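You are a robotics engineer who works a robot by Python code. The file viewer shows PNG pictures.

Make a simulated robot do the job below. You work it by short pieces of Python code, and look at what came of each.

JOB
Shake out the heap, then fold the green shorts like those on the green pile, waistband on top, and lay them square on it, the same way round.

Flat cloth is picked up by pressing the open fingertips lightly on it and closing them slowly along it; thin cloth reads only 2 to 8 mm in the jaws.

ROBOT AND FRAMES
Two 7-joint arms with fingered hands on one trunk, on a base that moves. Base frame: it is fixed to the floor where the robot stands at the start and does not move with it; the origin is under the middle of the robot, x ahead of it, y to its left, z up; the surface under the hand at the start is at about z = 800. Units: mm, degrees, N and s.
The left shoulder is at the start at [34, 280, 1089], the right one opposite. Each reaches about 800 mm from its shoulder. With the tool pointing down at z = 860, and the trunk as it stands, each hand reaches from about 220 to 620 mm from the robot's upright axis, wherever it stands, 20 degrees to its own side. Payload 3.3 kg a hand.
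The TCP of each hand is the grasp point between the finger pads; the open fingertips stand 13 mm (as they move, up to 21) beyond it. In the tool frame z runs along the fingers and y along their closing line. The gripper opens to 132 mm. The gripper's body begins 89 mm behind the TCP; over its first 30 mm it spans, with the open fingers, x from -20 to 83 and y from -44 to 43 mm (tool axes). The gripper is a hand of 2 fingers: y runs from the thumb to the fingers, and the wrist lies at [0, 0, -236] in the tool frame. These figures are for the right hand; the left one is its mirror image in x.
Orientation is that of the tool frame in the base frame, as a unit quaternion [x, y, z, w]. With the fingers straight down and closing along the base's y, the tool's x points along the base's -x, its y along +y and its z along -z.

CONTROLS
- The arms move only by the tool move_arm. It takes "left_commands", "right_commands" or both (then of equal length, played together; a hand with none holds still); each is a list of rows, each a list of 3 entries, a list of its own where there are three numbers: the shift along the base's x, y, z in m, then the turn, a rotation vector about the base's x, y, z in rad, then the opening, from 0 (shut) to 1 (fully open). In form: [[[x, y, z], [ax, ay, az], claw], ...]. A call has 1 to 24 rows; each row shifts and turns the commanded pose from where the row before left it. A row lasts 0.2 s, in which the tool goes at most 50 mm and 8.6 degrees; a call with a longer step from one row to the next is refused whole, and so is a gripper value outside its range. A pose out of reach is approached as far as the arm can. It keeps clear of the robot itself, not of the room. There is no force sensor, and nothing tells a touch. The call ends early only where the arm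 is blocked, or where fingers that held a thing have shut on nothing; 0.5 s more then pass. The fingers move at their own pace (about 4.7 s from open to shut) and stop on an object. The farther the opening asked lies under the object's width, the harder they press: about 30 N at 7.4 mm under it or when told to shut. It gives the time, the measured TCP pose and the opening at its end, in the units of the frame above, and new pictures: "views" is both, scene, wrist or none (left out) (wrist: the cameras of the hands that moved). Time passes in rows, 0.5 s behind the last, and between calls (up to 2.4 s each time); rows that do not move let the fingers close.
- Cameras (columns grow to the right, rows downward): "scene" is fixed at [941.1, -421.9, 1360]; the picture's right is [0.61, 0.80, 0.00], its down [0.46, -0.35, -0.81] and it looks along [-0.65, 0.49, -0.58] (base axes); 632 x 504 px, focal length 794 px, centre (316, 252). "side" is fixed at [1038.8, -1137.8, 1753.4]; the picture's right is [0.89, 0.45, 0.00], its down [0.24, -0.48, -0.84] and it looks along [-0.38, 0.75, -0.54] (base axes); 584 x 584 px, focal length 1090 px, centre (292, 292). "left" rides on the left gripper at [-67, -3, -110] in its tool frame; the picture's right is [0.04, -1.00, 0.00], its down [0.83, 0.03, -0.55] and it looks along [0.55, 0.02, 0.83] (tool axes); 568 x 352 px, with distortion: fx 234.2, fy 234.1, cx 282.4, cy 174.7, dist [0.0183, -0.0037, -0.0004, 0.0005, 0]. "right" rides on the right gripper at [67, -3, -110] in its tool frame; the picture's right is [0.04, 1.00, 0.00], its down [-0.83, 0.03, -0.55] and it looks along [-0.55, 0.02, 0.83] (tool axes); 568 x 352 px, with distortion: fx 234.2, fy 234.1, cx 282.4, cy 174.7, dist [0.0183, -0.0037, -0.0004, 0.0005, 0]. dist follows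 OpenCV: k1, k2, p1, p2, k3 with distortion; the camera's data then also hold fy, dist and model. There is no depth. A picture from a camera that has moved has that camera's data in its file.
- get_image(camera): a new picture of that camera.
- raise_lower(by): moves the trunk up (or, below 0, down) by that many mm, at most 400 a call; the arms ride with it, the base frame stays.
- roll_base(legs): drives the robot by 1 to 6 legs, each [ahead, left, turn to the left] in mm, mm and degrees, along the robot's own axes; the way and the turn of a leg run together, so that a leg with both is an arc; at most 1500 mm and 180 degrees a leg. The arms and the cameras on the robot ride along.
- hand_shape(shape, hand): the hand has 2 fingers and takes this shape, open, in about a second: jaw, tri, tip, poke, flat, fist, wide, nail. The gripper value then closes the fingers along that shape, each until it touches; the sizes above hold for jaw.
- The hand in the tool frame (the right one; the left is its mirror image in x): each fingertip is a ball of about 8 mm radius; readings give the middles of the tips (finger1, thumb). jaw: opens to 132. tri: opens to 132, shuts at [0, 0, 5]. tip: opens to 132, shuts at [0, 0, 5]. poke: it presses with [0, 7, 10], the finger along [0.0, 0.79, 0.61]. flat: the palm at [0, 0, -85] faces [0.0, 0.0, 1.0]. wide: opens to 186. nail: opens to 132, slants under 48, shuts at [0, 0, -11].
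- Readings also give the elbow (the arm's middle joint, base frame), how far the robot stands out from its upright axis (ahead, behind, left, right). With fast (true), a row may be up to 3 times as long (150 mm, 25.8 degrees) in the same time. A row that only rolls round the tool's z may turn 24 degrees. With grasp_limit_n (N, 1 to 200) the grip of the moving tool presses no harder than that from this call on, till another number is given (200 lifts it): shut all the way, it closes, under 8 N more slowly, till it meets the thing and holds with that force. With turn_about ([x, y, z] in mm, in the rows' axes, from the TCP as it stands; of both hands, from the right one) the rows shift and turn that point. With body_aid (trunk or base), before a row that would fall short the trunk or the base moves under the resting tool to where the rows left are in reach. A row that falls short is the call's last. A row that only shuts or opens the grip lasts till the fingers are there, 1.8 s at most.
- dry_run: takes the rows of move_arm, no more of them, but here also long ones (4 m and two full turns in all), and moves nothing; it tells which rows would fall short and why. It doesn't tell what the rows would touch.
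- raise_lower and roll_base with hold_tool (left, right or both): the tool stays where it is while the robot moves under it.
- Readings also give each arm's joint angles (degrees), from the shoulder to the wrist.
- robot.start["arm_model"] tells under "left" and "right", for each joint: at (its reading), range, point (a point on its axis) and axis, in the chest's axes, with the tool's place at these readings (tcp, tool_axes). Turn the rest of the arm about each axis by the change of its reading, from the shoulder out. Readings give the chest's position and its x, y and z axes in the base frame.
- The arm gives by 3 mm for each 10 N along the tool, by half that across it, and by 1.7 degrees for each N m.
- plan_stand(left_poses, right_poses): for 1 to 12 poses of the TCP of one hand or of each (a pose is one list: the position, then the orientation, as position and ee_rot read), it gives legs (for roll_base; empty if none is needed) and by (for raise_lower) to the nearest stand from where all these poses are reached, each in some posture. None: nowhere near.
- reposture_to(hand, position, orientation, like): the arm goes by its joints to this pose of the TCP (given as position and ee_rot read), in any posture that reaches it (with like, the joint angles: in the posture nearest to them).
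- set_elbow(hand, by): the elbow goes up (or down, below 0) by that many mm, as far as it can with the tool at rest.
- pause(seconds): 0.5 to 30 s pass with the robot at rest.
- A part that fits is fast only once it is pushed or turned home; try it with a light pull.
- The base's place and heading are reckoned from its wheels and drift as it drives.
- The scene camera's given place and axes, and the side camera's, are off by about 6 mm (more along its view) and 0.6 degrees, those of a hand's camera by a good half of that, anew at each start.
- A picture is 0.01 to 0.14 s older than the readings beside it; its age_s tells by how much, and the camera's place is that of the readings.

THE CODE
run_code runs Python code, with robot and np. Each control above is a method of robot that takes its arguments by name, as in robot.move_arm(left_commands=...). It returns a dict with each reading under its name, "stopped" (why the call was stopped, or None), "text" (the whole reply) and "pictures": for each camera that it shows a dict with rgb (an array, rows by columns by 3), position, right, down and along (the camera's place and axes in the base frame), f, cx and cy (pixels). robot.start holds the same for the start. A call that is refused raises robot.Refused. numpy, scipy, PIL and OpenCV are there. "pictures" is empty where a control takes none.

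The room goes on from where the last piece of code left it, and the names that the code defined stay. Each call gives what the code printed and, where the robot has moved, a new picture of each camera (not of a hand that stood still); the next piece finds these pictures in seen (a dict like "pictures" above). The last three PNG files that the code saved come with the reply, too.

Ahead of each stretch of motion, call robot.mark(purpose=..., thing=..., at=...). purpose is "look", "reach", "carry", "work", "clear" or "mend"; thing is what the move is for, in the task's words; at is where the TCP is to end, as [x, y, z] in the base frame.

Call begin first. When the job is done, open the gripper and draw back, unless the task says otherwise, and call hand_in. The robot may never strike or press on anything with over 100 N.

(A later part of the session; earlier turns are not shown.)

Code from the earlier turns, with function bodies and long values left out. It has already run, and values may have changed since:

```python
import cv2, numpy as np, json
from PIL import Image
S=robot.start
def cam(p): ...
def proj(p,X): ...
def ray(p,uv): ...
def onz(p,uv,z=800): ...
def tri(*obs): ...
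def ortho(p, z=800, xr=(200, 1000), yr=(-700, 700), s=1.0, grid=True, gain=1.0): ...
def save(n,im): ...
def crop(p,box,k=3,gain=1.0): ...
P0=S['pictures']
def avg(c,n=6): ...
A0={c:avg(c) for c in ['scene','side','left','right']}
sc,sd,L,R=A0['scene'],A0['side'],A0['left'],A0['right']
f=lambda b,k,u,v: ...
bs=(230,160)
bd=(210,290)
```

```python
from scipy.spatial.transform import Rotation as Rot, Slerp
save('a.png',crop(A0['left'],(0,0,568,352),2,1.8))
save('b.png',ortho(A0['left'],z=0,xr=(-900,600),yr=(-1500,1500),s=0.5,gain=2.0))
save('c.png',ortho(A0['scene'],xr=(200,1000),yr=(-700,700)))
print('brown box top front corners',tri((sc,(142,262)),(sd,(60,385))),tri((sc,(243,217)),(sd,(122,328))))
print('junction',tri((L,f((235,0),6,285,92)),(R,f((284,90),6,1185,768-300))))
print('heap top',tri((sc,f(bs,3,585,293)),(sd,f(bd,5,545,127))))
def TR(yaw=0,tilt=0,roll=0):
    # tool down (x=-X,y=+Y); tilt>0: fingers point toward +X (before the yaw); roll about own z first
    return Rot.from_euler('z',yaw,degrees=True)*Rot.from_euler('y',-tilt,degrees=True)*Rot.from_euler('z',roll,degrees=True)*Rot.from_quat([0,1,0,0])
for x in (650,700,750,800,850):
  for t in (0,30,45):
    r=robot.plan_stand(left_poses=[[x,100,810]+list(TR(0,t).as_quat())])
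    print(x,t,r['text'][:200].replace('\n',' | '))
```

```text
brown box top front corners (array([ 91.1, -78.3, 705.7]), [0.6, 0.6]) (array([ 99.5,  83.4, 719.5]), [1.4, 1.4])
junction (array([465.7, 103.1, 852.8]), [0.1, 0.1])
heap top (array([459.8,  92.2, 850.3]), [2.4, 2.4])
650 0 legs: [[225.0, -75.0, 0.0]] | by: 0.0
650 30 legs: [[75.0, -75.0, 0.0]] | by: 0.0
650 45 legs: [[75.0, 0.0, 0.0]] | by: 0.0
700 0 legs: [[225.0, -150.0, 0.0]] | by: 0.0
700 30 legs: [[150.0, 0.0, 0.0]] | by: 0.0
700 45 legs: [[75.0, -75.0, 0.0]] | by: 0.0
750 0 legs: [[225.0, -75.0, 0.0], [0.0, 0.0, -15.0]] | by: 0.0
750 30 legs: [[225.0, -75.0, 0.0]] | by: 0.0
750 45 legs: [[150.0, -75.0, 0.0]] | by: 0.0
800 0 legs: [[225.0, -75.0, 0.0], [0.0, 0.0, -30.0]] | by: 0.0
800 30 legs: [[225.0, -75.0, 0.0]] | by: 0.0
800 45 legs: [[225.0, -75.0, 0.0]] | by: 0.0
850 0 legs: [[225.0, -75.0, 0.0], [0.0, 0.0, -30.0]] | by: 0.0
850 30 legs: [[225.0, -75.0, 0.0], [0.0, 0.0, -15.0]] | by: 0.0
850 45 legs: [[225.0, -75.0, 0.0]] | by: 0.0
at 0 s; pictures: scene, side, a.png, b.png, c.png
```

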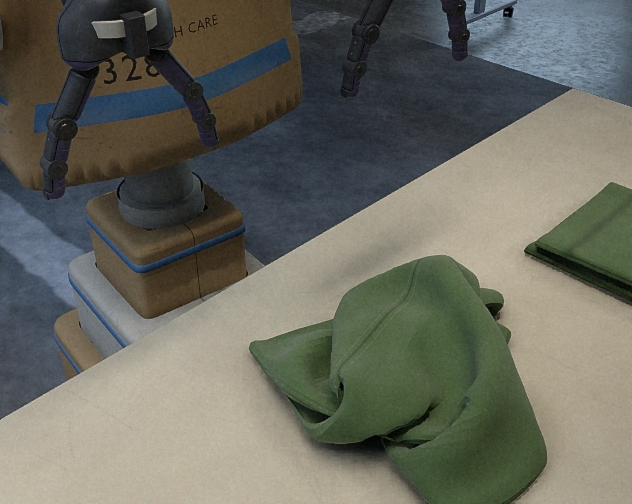

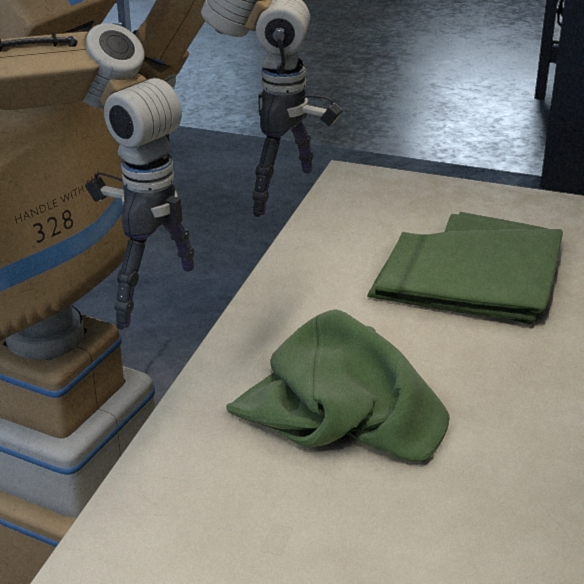

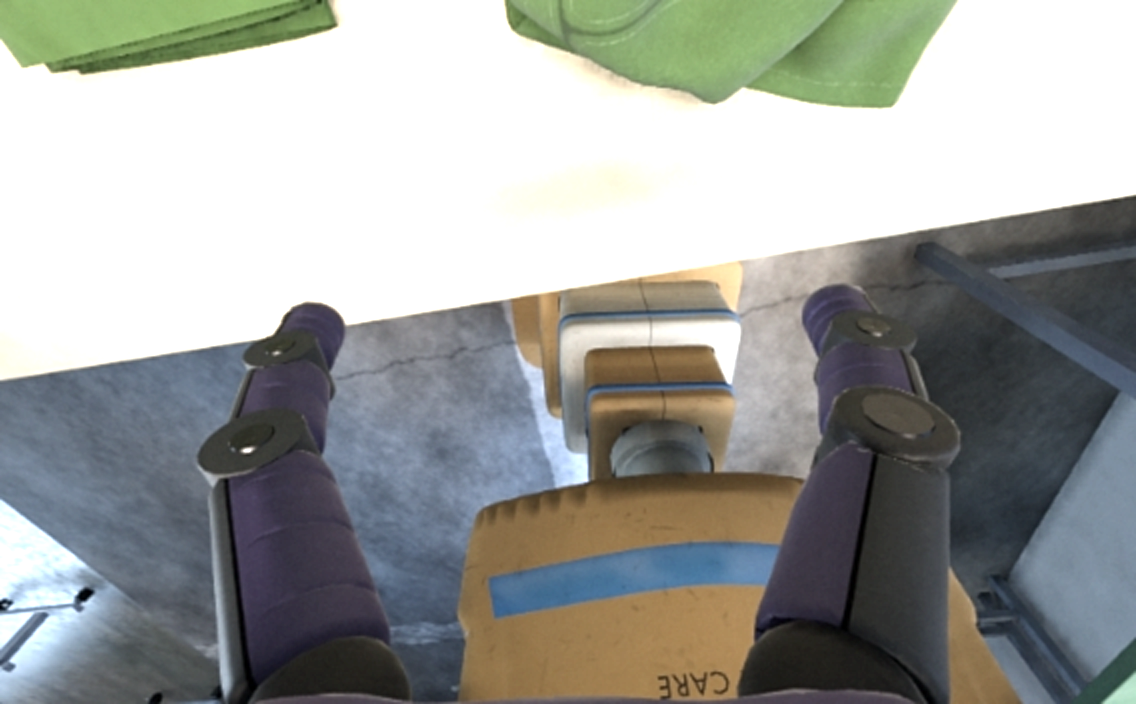

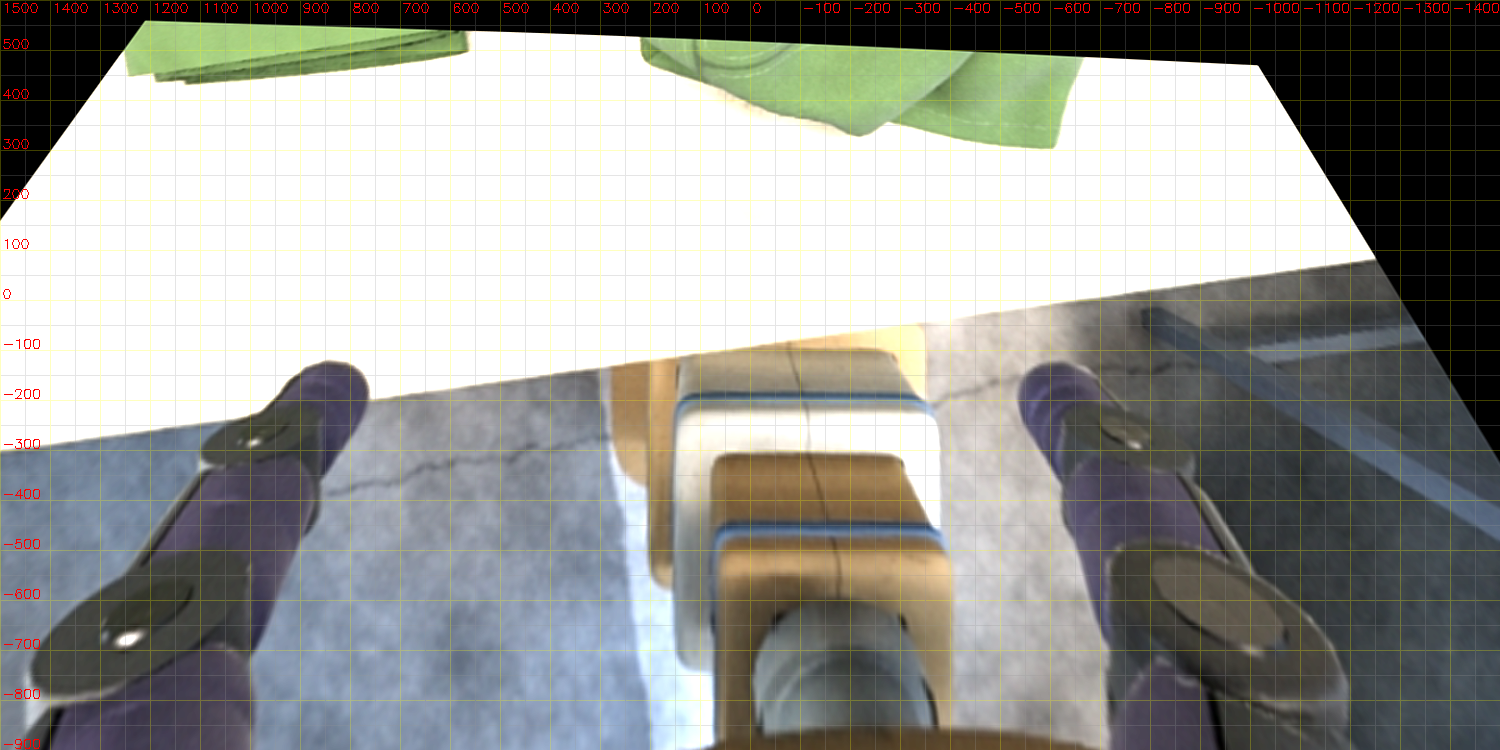

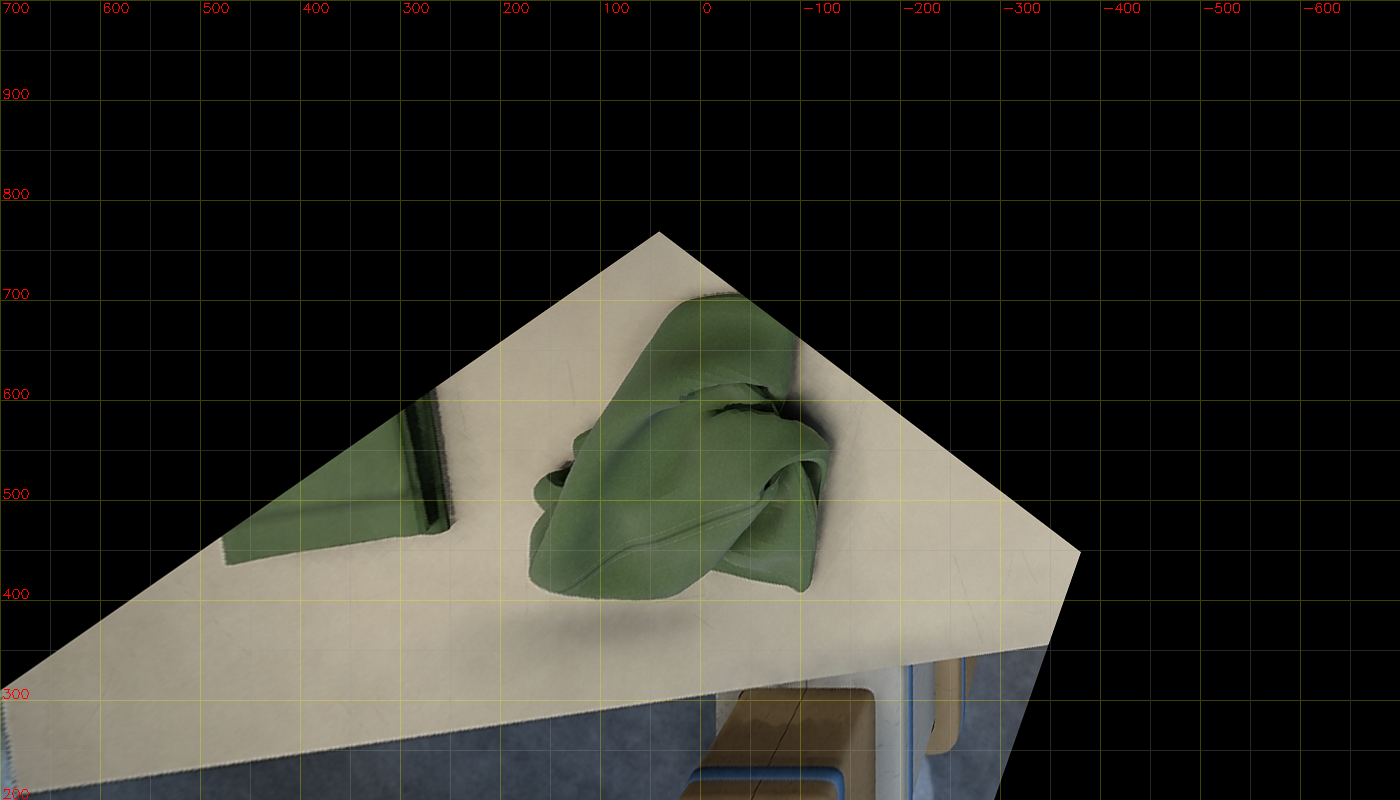

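```python
ST=dict(S)
def upd(r):
    global ST
    for k,v in r.items():
        if k!='pictures': ST[k]=v
    return r
def pose(h): return np.array(ST[h+'_position'],float),Rot.from_quat(ST[h+'_ee_rot'])
CL={'left':1.0,'right':1.0}
def show():
    for h in ('left','right'):
        p,Rr=pose(h); M=Rr.as_matrix()
        print(h,p,'z',M[:,2].round(2),'y',M[:,1].round(2),'w',ST[h+'_width'],'tips',ST[h+'_fingertips'],'q',ST[h+'_joint angles'],'elb',ST[h+'_elbow'])
    print('clock',ST['clock'],'stopped',ST['stopped'],'base',ST['robot x, y, heading'],'chest',ST['chest position'])
from scipy.interpolate import PchipInterpolator
def samples(h,wps,n,ease=True,ts=None,start=None):
    # wps: list of (pos,Rot or None); smooth path; returns n poses
    p0,R0=start or pose(h)
    P=[p0];Rs=[R0]
    for p,Rr in wps:
        P.append(np.array(p,float) if p is not None else P[-1]); Rs.append(Rr if Rr is not None else Rs[-1])
    P=np.array(P)
    if ts is None:
        d=[max(np.linalg.norm(P[i+1]-P[i])/50,np.degrees((Rs[i+1]*Rs[i].inv()).magnitude())/8.6,1e-3) for i in range(len(P)-1)]
        ts=np.concatenate([[0],np.cumsum(d)])/np.sum(d)
    else: ts=np.concatenate([[0],ts])
    t=np.arange(1,n+1)/n
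    if ease:
        a=min(0.25,2.0/n); v=1/(1-a)
        t=np.where(t<a,v*t*t/(2*a),np.where(t>1-a,1-v*(1-t)**2/(2*a),v*(t-a/2)))
    t=np.clip(t,0,ts[-1])
    pp=PchipInterpolator(ts,P)(t) if len(P)>2 else P[0]+np.outer(t,P[1]-P[0])
    rr=Slerp(ts,Rot.concatenate(Rs))(t)
    return [(pp[i],rr[i]) for i in range(n)]
def torows(h,sm,claw,start=None):
    p,Rr=start or pose(h); rows=[]
    cl=claw if hasattr(claw,'__len__') else [claw]*len(sm)
    for (q,Q),c in zip(sm,cl):
        rows.append([((q-p)/1000).tolist(),(Q*Rr.inv()).as_rotvec().tolist(),float(c)]); p,Rr=q,Q
    return rows
def fits(rows,v,w): return all(np.linalg.norm(r[0])*1000<=v and np.degrees(np.linalg.norm(r[1]))<=w for r in rows)
def plan(left=None,right=None,cl=None,cr=None,v=45,w=8.3,n=None,ease=True,tl=None,tr=None):
    for k in ([n] if n else range(1,80)):
        out={}
        if left is not None: out['left_commands']=torows('left',samples('left',left,k,ease,tl),CL['left'] if cl is None else cl)
        if right is not None: out['right_commands']=torows('right',samples('right',right,k,ease,tr),CL['right'] if cr is None else cr)
        if n or all(fits(r,v,w) for r in out.values()): return out
def dry(pl):
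    r=robot.dry_run(**{k:v[:24] for k,v in pl.items()}); print('DRY',len(list(pl.values())[0]),r['text'][:900]); return r
def run(pl,**kw):
    N=len(list(pl.values())[0])
    for i in range(0,N,24):
        r=upd(robot.move_arm(**{k:v[i:i+24] for k,v in pl.items()},**kw))
        for k,v in pl.items(): CL[k.split('_')[0]]=v[i:i+24][-1][2]
        if r['stopped']: print('STOP',r['stopped']); break
    return r
pl=plan(left=[([490,160,960],TR(90))],cl=0.6)
dry(pl)
robot.mark(purpose='reach',thing='heap (waistband of the green shorts)',at=[470,110,845])
r=run(pl); show(); print(r['text'])
```

```text
DRY 13 every row is in reach
left fingertips at the last pose, as now bent (base frame): [[415.0, 160.0, 956.0], [564.0, 160.0, 956.0]]
left [488.7 160.5 961.8] z [ 0.    0.01 -1.  ] y [-1.  0.  0.] w 79.8 tips [[0.4, 46.7, 5.7], [-0.1, -48.7, 4.9]] q [131.7, -3.3, -134.5, 58.4, -72.5, 55.3, -35.2] elb [274.0, 243.0, 1251.0]
right [ 365.7 -184.6 1030.6] z [-0.  0. -1.] y [ 0.  1. -0.] w 132.0 tips [[0.3, 74.3, 5.2], [0.0, -74.2, 5.3]] q [153.1, 15.6, -121.9, 99.0, -70.0, 53.7, 76.7] elb [193.0, -335.0, 1328.0]
clock 3.8 stopped None base [2.7, -3.8, -0.2] chest [18.1, -0.4, 1089.6]
clock: 3.8
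left_position: [488.7, 160.5, 961.8]
left_ee_rot: [-0.706, 0.708, 0.002, 0.002]
left_width: 79.8
left_shape: jaw
left_fingertips: [[0.4, 46.7, 5.7], [-0.1, -48.7, 4.9]]
left_joint angles: [131.7, -3.3, -134.5, 58.4, -72.5, 55.3, -35.2]
left_elbow: [274.0, 243.0, 1251.0]
right_position: [365.7, -184.6, 1030.6]
right_ee_rot: [0.001, 1.0, 0.0, -0.002]
right_width: 132.0
right_shape: jaw
right_fingertips: [[0.3, 74.3, 5.2], [0.0, -74.2, 5.3]]
right_joint angles: [153.1, 15.6, -121.9, 99.0, -70.0, 53.7, 76.7]
right_elbow: [193.0, -335.0, 1328.0]
left joints allow a turn about the tool's z of: [150.0, -210.0]
trunk travel left (down, up): [-371.0, 389.0]
robot x, y, heading: [2.7, -3.8, -0.2]
stands out: [560.0, 280.0, 340.0, 400.0]
chest position: [18.1, -0.4, 1089.6]
chest axes: [[0.9976, 0.0, -0.0693], [0.0, 1.0, 0.0004], [0.0693, -0.0004, 0.9976]]
at 4 s; pictures: scene, left, side
```

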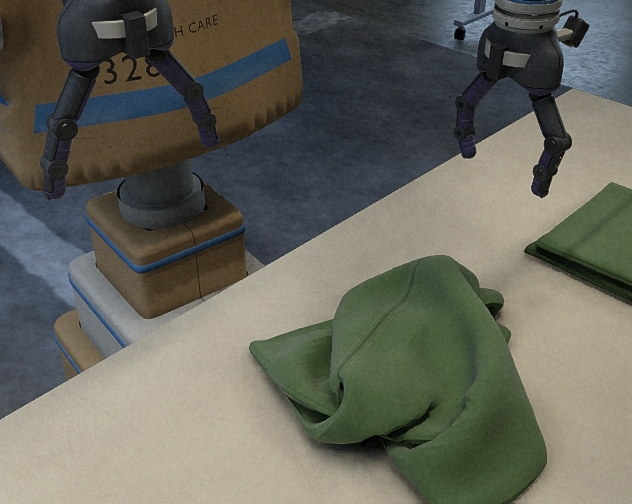

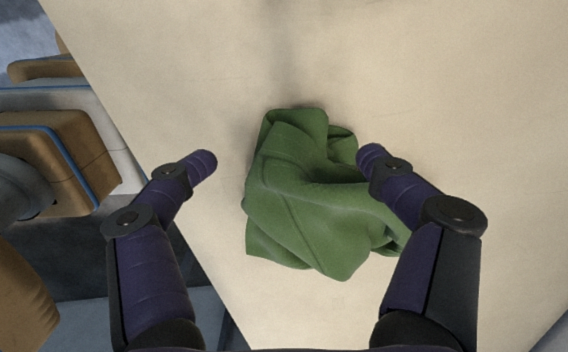

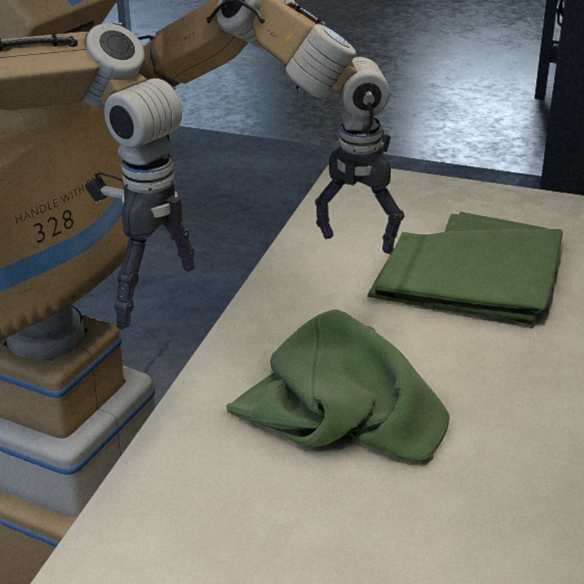

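```python
L1=avg('left')
im=crop(L1,(230,90,410,290),7,1.9)
save('a.png',im[::-1,::-1].copy())
```

```text
at 4 s; pictures: a.png
```

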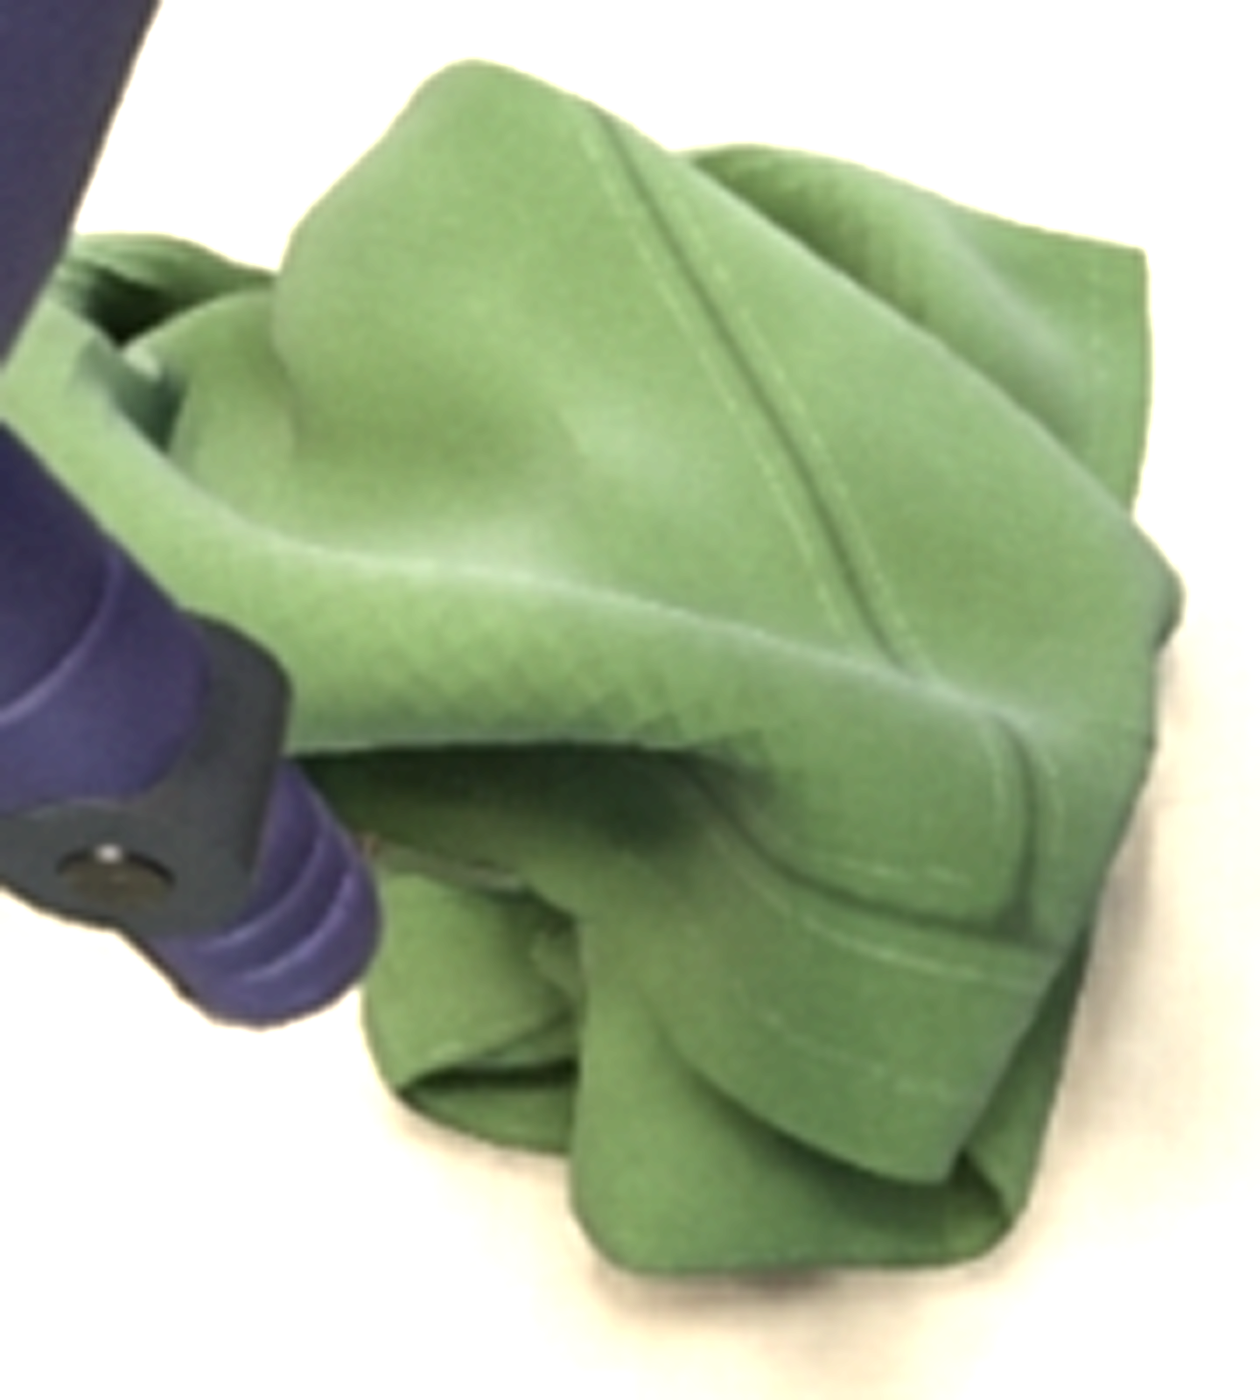

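```python
g=lambda u,v:f((230,90),7,1259-u,1399-v)
print('junction',tri((L1,g(1022,938)),(L,f((235,0),6,285,92)),(R,f((284,90),6,1185,768-300))))
print('hem corner',tri((L1,g(1143,252)),(L,f((0,0),3,1340,160)),(R,f((284,90),6,275,462-300))))
print('near low corner',tri((L1,g(1015,1225)),(L,f((235,0),6,125,88)),(R,f((284,90),6,1200,692-300))))
print('far hump',tri((L1,g(600,1255)),(sc,f(bs,3,818,425))))
print('corner?',tri((L1,g(395,1095)),(sc,f(bs,3,838,525))))
for n,uv in dict(front_edge=(940,1178),fe2=(700,1075),back=(800,1268),seam=(700,780)).items():
    print(n,[onz(L1,g(*uv),z).round() for z in (810,830,850)])
```

```text
junction (array([466.3, 104.7, 850.1]), [1.4, 1.7, 1.0])
hem corner (array([ 414.5, -114.1,  805.3]), [1.7, 1.7, 1.0])
near low corner (array([467.5, 137.2, 810.1]), [0.6, 1.2, 0.8])
far hump (array([533.9, 141.5, 815.6]), [0.5, 0.5])
corner? (array([571.3, 110.7, 810.8]), [0.4, 0.4])
front_edge [array([479., 129., 810.]), array([480., 137., 830.]), array([481., 144., 850.])]
fe2 [array([520., 109., 810.]), array([518., 118., 830.]), array([516., 127., 850.])]
back [array([503., 143., 810.]), array([502., 150., 830.]), array([501., 156., 850.])]
seam [array([521.,  47., 810.]), array([519.,  61., 830.]), array([517.,  75., 850.])]
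at 4 s; pictures: none, as the robot has not moved
```

```python
robot.mark(purpose='reach',thing='heap (waistband of the green shorts)',at=[497,122,819])
pl=plan(left=[([496,128,880],TR(90)),([497,122,819],TR(90))],cl=0.57,v=35)
r=run(pl); show()
L2=r=robot.get_image(camera='left')['pictures']['left']
save('a.png',crop(L2,(0,0,568,352),2,1.6))
def grip(l=None,r_=None,n=1,**kw):
    pl={}
    if l is not None: pl['left_commands']=[[[0,0,0],[0,0,0],l]]*n
    if r_ is not None: pl['right_commands']=[[[0,0,0],[0,0,0],r_]]*n
    return run(pl,**kw)
grip(l=0.0,n=2); show()
```

```text
left [496.6 122.2 818.4] z [ 0. -0. -1.] y [-1.  0. -0.] w 75.2 tips [[0.0, 45.3, 4.9], [0.3, -45.4, 5.3]] q [113.0, -4.2, -128.3, 59.5, -63.8, 35.8, -24.5] elb [312.0, 237.0, 1168.1]
right [ 365.7 -184.7 1030.7] z [-0.  0. -1.] y [ 0.  1. -0.] w 132.0 tips [[0.3, 74.3, 5.2], [0.0, -74.2, 5.3]] q [153.1, 15.6, -121.9, 99.0, -70.0, 53.7, 76.7] elb [193.0, -336.0, 1328.0]
clock 5.6 stopped None base [2.7, -3.8, -0.2] chest [18.4, -0.5, 1089.6]
left [496.1 121.9 818.3] z [ 0. -0. -1.] y [-1.  0. -0.] w 0.0 tips [[0.3, 13.1, 6.5], [0.0, -4.0, 4.9]] q [113.0, -4.2, -128.2, 59.6, -63.9, 35.7, -24.4] elb [312.0, 237.0, 1168.1]
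right [ 365.8 -184.7 1030.6] z [-0.  0. -1.] y [ 0.  1. -0.] w 132.0 tips [[0.3, 74.3, 5.2], [0.0, -74.2, 5.3]] q [153.1, 15.6, -121.9, 99.0, -70.0, 53.7, 76.7] elb [193.0, -335.0, 1328.0]
clock 8.9 stopped None base [2.7, -3.8, -0.2] chest [18.4, -0.6, 1089.6]
at 9 s; pictures: scene, left, side, a.png
```

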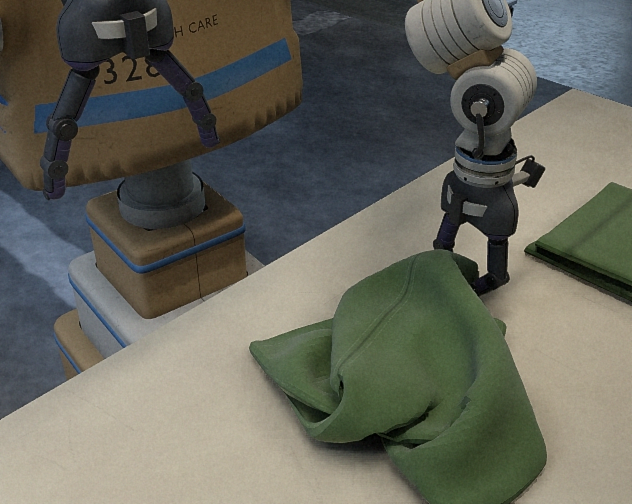

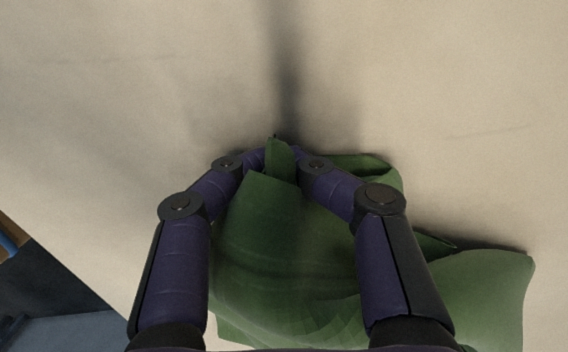

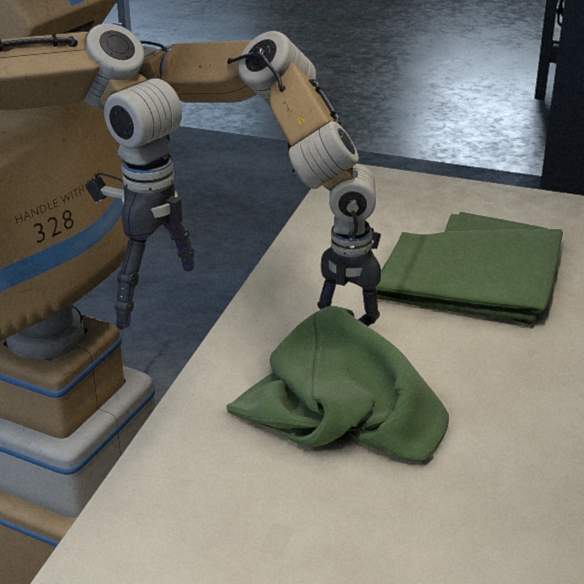

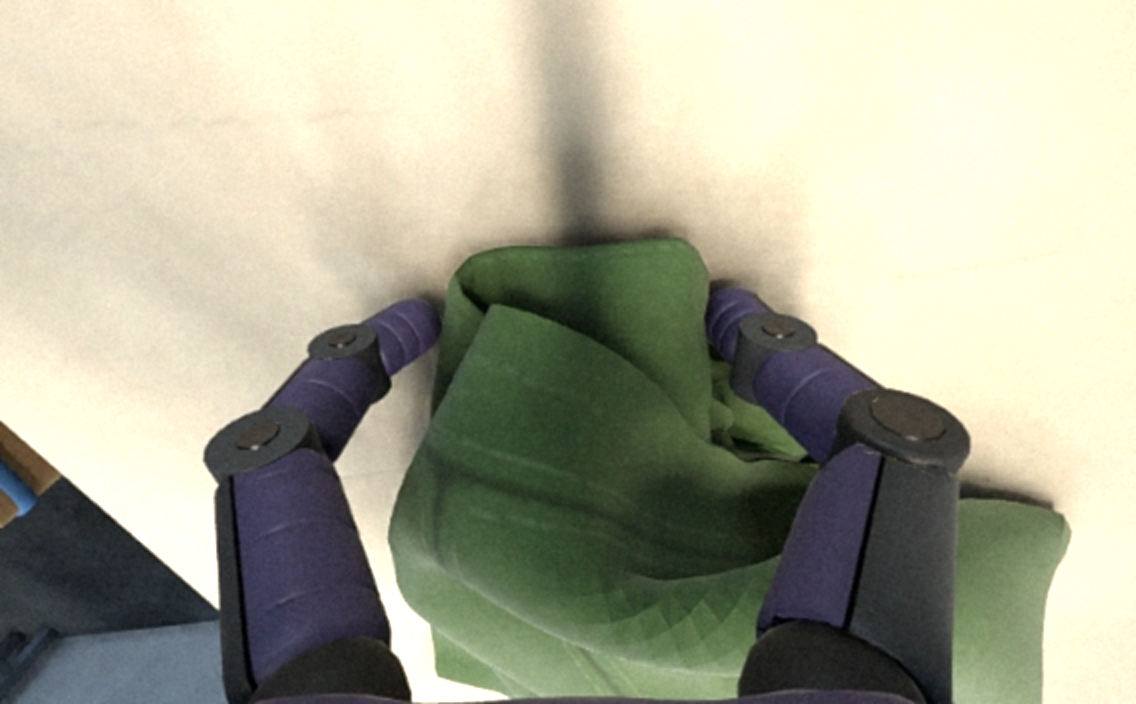

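```python
robot.mark(purpose='work',thing='heap (lift to shake out)',at=[510,60,1030])
pl=plan(left=[([497,118,880],TR(88)),([505,60,1030],TR(55,10))],v=35)
r=run(pl); show()
```

```text
left [499.6 109.3 928. ] z [ 0.02  0.04 -1.  ] y [-0.98  0.19 -0.01] w 0.0 tips [[0.3, 13.1, 6.5], [0.0, -4.0, 4.9]] q [126.4, -14.5, -139.8, 49.8, -66.8, 58.4, -39.3] elb [279.0, 190.0, 1221.0]
right [ 366.1 -184.9 1030.4] z [-0.  0. -1.] y [ 0.  1. -0.] w 132.0 tips [[0.3, 74.3, 5.2], [0.0, -74.2, 5.3]] q [153.0, 15.6, -121.9, 99.0, -70.0, 53.7, 76.7] elb [193.0, -335.0, 1328.0]
clock 10.3 stopped None base [2.7, -3.8, -0.2] chest [18.5, -0.7, 1089.5]
at 10 s; pictures: scene, left, side
```

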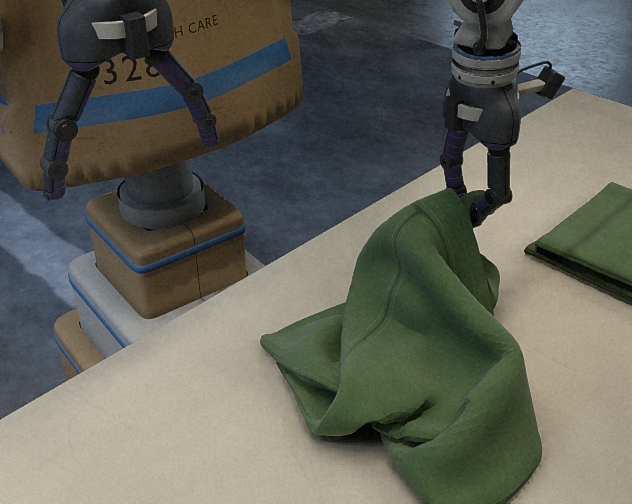

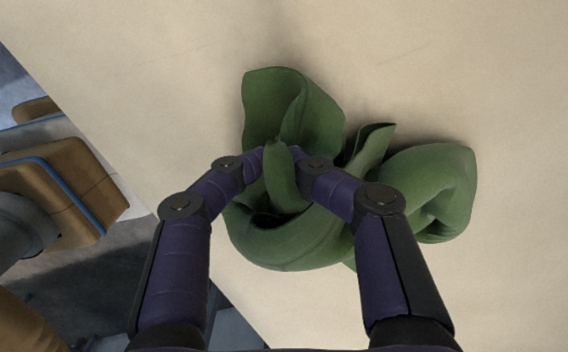

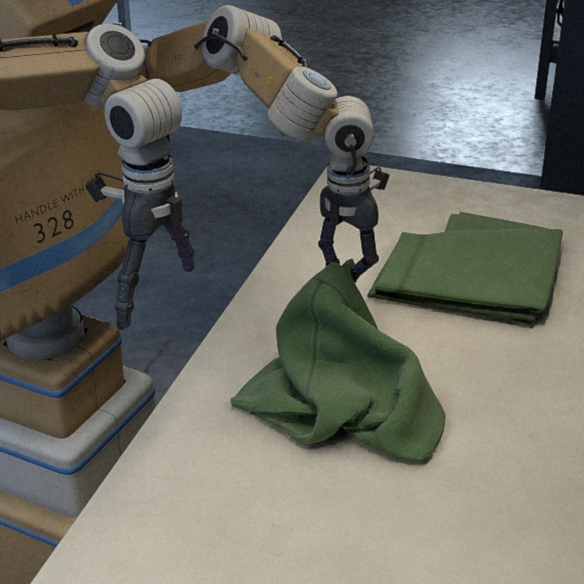

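```python
print(r['text']); print(r.keys())
print(len(pl['left_commands']))
for tgt,Rr in [([520,40,1360],TR(0,80)),([540,60,1360],TR(-20,75)),([520,0,1360],TR(-30,80))]:
    pl=plan(left=[([510,80,1100],TR(35,25)),(tgt,Rr)],v=45)
    dry(pl)
```

```text
clock: 10.3
left_position: [499.6, 109.3, 928.0]
left_ee_rot: [-0.637, 0.77, 0.012, 0.02]
left_width: 0.0
left_shape: jaw
left_fingertips: [[0.3, 13.1, 6.5], [0.0, -4.0, 4.9]]
left_joint angles: [126.4, -14.5, -139.8, 49.8, -66.8, 58.4, -39.3]
left_elbow: [279.0, 190.0, 1221.0]
left hand out of reach, approached as far as the arm can: row 5 (row 5: the arm would meet the robot's body; short by 28.0 mm and 6.0 degrees)
right_position: [366.1, -184.9, 1030.4]
right_ee_rot: [0.001, 1.0, 0.0, -0.002]
right_width: 132.0
right_shape: jaw
right_fingertips: [[0.3, 74.3, 5.2], [0.0, -74.2, 5.3]]
right_joint angles: [153.0, 15.6, -121.9, 99.0, -70.0, 53.7, 76.7]
right_elbow: [193.0, -335.0, 1328.0]
left joints allow a turn about the tool's z of: [140.0, 0.0]
trunk travel left (down, up): [-371.0, 389.0]
robot x, y, heading: [2.7, -3.8, -0.2]
stands out: [550.0, 280.0, 340.0, 400.0]
chest position: [18.5, -0.7, 1089.5]
chest axes: [[0.9976, 0.0001, -0.0696], [0.0, 1.0, 0.0006], [0.0696, -0.0006, 0.9976]]
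dict_keys(['stopped', 'text', 'clock', 'left_position', 'left_ee_rot', 'left_width', 'left_shape', 'left_fingertips', 'left_joint angles', 'left_elbow', 'left hand out of reach, approached as far as the arm can', 'right_position', 'right_ee_rot', 'right_width', 'right_shape', 'right_fingertips', 'right_joint angles', 'right_elbow', "left joints allow a turn about the tool's z of", 'trunk travel left (down, up)', 'robot x, y, heading', 'stands out', 'chest position', 'chest axes', 'pictures'])
9
DRY 16 left hand would fall short: row 1, 2, 3, 4, 5, 6, 7 (row 1: the arm would meet the robot's body; short by 7.0 mm and 2.0 degrees; another posture of the arm reaches the last pose; with body_aid the robot looks for a place from which the rows are in reach)
left fingertips at the last pose, as now bent (base frame): [[525.0, 53.0, 1358.0], [524.0, 36.0, 1358.0]]
DRY 17 left hand would fall short: row 1, 2, 3, 4, 5, 6, 7 (row 1: the arm would meet the robot's body; short by 7.0 mm and 2.0 degrees; another posture of the arm reaches the last pose; with body_aid the robot looks for a place from which the rows are in reach)
left fingertips at the last pose, as now bent (base frame): [[549.0, 70.0, 1358.0], [543.0, 54.0, 1358.0]]
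DRY 18 left hand would fall short: row 1, 2, 3, 4, 5, 6, 7 (row 1: the arm would meet the robot's body; short by 8.0 mm and 2.0 degrees; another posture of the arm reaches the last pose; with body_aid the robot looks for a place from which the rows are in reach)
left fingertips at the last pose, as now bent (base frame): [[531.0, 8.0, 1358.0], [522.0, -6.0, 1358.0]]
at 11 s; pictures: scene, side
```

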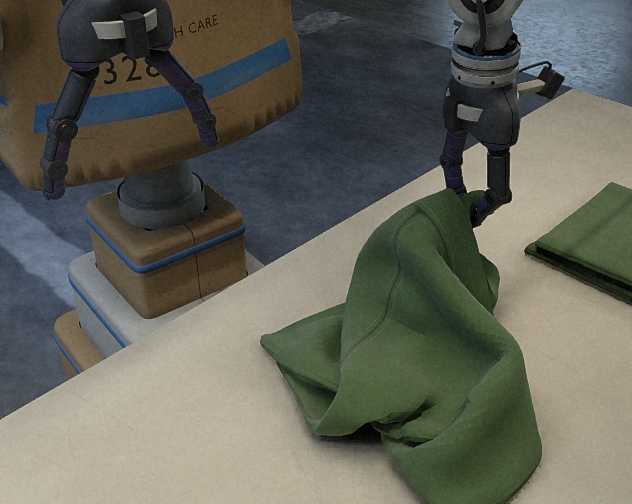

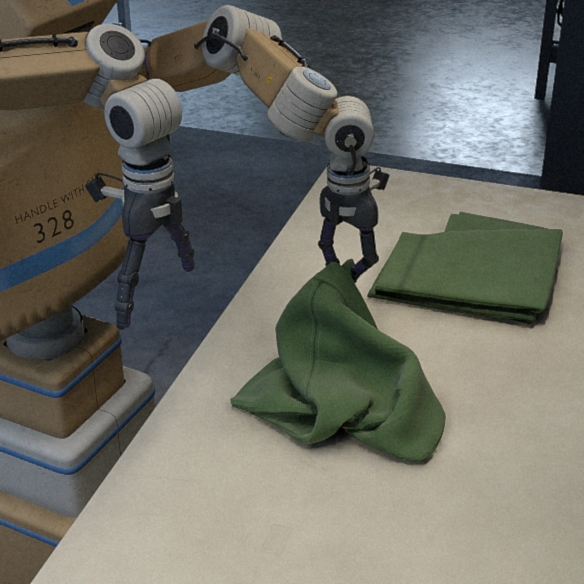

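```python
AM=S['arm_model']
def fk(h,q,chest=None,full=False):
    m=AM[h]; cp=np.array(ST['chest position'],float) if chest is None else chest[0]
    CA=np.array(ST['chest axes'],float).T if chest is None else chest[1]
    Rm=np.eye(3); t=np.zeros(3); pts=[]
    for i in range(7):
        p=np.array(m['point'][i]); a=np.array(m['axis'][i]); a=a/np.linalg.norm(a)
        pts.append(cp+CA@(Rm@p+t))
        Ri=Rot.from_rotvec(a*np.radians(q[i]-m['at'][i])).as_matrix()
        t=Rm@(p-Ri@p)+t; Rm=Rm@Ri
    P=cp+CA@(Rm@np.array(m['tcp'])+t); Ro=CA@Rm@np.array(m['tool_axes']).T
    return (P,Ro,pts) if full else (P,Ro)
P,Ro,pts=fk('left',ST['left_joint angles'],full=True); print(P.round(),Ro.round(2),np.round(pts)); print(pose('left')[1].as_matrix().round(2))
from scipy.optimize import least_squares
def ik(h,p,Rr,q0,q2=None,chest=None):
    lo,hi=np.array(AM[h]['range']).T
    def res(q):
        P,Ro=fk(h,q,chest); e=np.concatenate([P-p,200*(Rot.from_matrix(Ro)*Rr.inv()).as_rotvec()])
        return np.concatenate([e,[0.3*(q[1]-q2)] if q2 is not None else [],0.002*(q-q0)])
    s=least_squares(res,np.clip(q0,lo+.1,hi-.1),bounds=(lo,hi),max_nfev=60)
    return s.x.round(0),round(float(np.linalg.norm(s.fun[:6])),1)
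q0=np.array(ST['left_joint angles'])
for q2 in (-15,0,15,30,45):
    print(q2,ik('left',*pose('left'),q0,q2))
for w in [[([490,140,1000],TR(70,10)),([480,130,1150],TR(30,35)),([520,60,1360],TR(-20,75))],
          [([470,130,1000],TR(80,5)),([470,120,1150],TR(20,30)),([520,60,1360],TR(-20,75))],
          [([495,110,1000],TR(60,0)),([495,100,1100],TR(10,10)),([520,60,1360],TR(-20,75))],
          [([495,100,1000],Rot.from_euler('x',-15,degrees=True)*TR(65,0)),([495,70,1150],Rot.from_euler('x',-25,degrees=True)*TR(25,25)),([520,40,1360],TR(-20,75))]]:
    dry(plan(left=w))
```

```text
[496. 110. 930.] [[-0.19 -0.98  0.02]
 [-0.98  0.19  0.04]
 [-0.05 -0.01 -1.  ]] [[  35.  214. 1089.]
 [  35.  280. 1089.]
 [ 106.  258. 1135.]
 [ 280.  190. 1220.]
 [ 438.   69. 1201.]
 [ 492.   99. 1167.]
 [ 493.  102. 1112.]]
[[-0.19 -0.98  0.02]
 [-0.98  0.19  0.04]
 [-0.05 -0.01 -1.  ]]
-15 (array([ 127.,  -15., -143.,   51.,  -62.,   60.,  -36.]), 0.0)
0 (array([ 130.,  -14., -147.,   57.,  -49.,   61.,  -25.]), 0.6)
15 (array([ 130.,  -14., -147.,   58.,  -48.,   61.,  -24.]), 1.3)
30 (array([ 130.,  -13., -146.,   58.,  -50.,   61.,  -25.]), 2.0)
45 (array([ 130.,  -13., -145.,   58.,  -51.,   60.,  -26.]), 2.7)
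DRY 17 left hand would fall short: row 2, 3, 4, 5, 6, 7, 8 (row 2: the arm would meet the robot's body; short by 38.0 mm and 5.0 degrees; another posture of the arm reaches the last pose; with body_aid the robot looks for a place from which the rows are in reach)
left fingertips at the last pose, as now bent (base frame): [[530.0, 70.0, 1358.0], [523.0, 54.0, 1358.0]]
DRY 19 every row is in reach
left fingertips at the last pose, as now bent (base frame): [[529.0, 70.0, 1358.0], [523.0, 54.0, 1358.0]]
DRY 20 left hand would fall short: row 3, 4, 5, 6, 7, 8, 9, 10 (row 3: the arm would meet the robot's body; short by 27.0 mm and 8.0 degrees; another posture of the arm reaches the last pose; with body_aid the robot looks for a place from which the rows are in reach)
left fingertips at the last pose, as now bent (base frame): [[529.0, 70.0, 1357.0], [523.0, 55.0, 1358.0]]
DRY 19 every row is in reach
left fingertips at the last pose, as now bent (base frame): [[530.0, 50.0, 1358.0], [523.0, 35.0, 1358.0]]
at 11 s; pictures: scene, side
```

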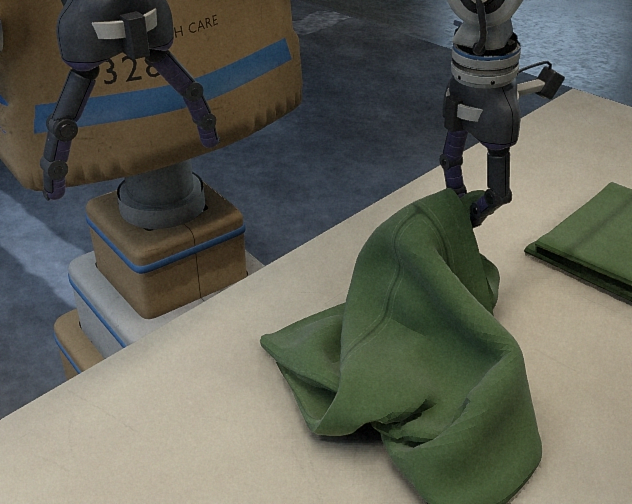

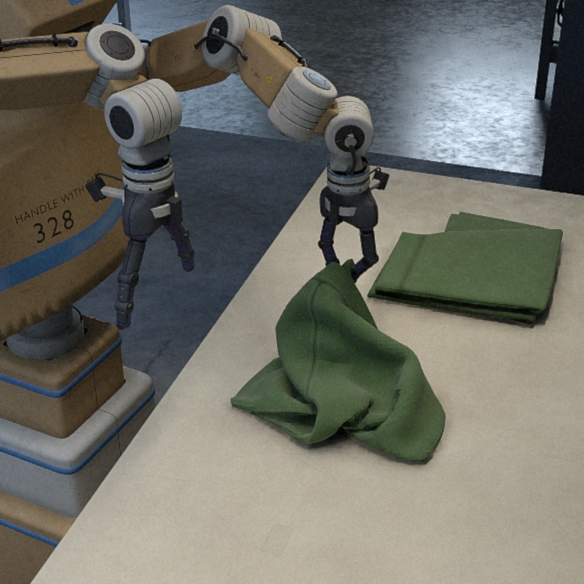

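```python
def run(pl,check=True,**kw):
    N=len(list(pl.values())[0])
    if check and any(np.abs(np.array([x[0]+x[1] for x in v])).sum()>0 for v in pl.values()):
        d=robot.dry_run(**{k:v[:24] for k,v in pl.items()})
        if 'every row is in reach' not in d['text']:
            raise RuntimeError('NOT RUN: '+d['text'][:600])
    for i in range(0,N,24):
        r=upd(robot.move_arm(**{k:v[i:i+24] for k,v in pl.items()},**kw))
        for k,v in pl.items(): CL[k.split('_')[0]]=v[i:i+24][-1][2]
        bad=[l for l in r['text'].split('\n') if 'out of reach' in l or 'blocked' in l]
        if r['stopped'] or bad: print('STOP',r['stopped'],bad); break
    return r
RX=lambda a:Rot.from_euler('x',a,degrees=True)
RY=lambda a:Rot.from_euler('y',a,degrees=True)
RZ=lambda a:Rot.from_euler('z',a,degrees=True)
robot.mark(purpose='work',thing='heap (lift to shake out)',at=[520,40,1380])
pl=plan(left=[([495,100,1000],RX(-15)*TR(65,0)),([495,70,1150],RX(-25)*TR(25,25)),([520,40,1380],TR(-20,70))])
r=run(pl); show()
```

```text
left [ 519.5   40.  1379.6] z [ 0.88 -0.32 -0.34] y [ 0.34  0.94 -0.  ] w 0.0 tips [[0.3, 13.1, 6.5], [0.0, -4.0, 4.9]] q [164.1, 3.1, -110.1, 60.2, -56.0, 20.3, -123.9] elb [141.0, 270.0, 1361.0]
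right [ 365.7 -184.6 1030.5] z [-0.  0. -1.] y [ 0.  1. -0.] w 132.0 tips [[0.3, 74.3, 5.2], [0.0, -74.2, 5.3]] q [153.0, 15.5, -122.0, 98.8, -70.0, 53.8, 76.5] elb [193.0, -335.0, 1328.0]
clock 14.7 stopped None base [2.7, -3.8, -0.2] chest [17.6, -0.4, 1089.4]
at 15 s; pictures: scene, left, side
```

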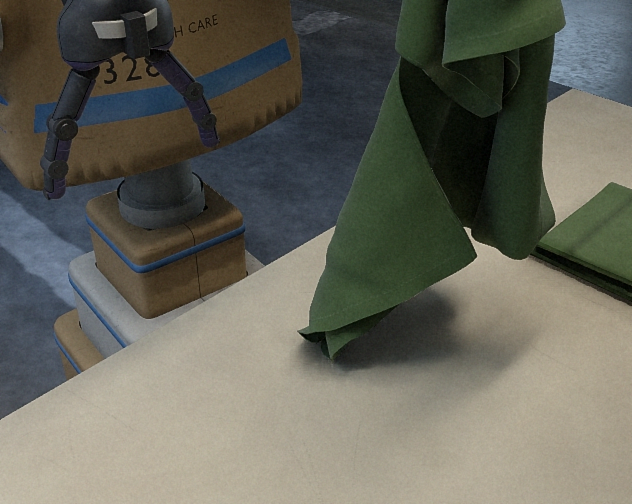

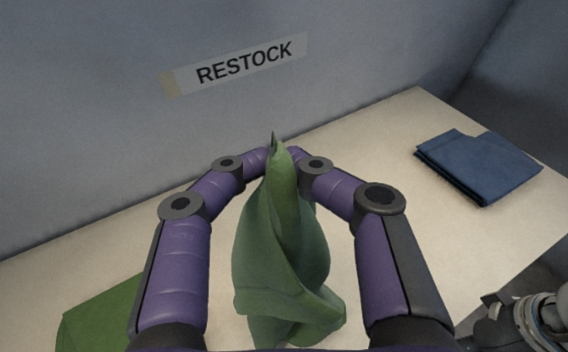

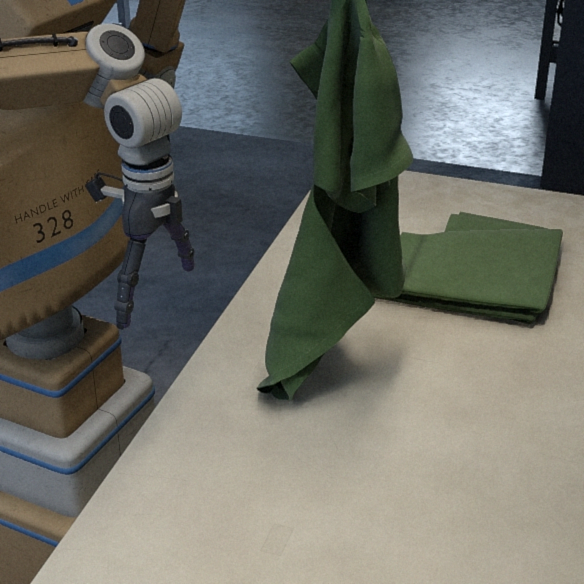

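```python
B={c:avg(c,4) for c in ['scene','side','left','right']}
save('a.png',crop(B['side'],(240,0,440,410),3,2.0))
save('b.png',crop(B['scene'],(280,0,600,380),3,2.2))
save('c.png',np.hstack([crop(B['left'],(200,120,380,352),4,1.8),cv2.resize(crop(B['right'],(284,60,568,352),3,1.8),(903,928))]))
```

```text
at 20 s; pictures: a.png, b.png, c.png
```

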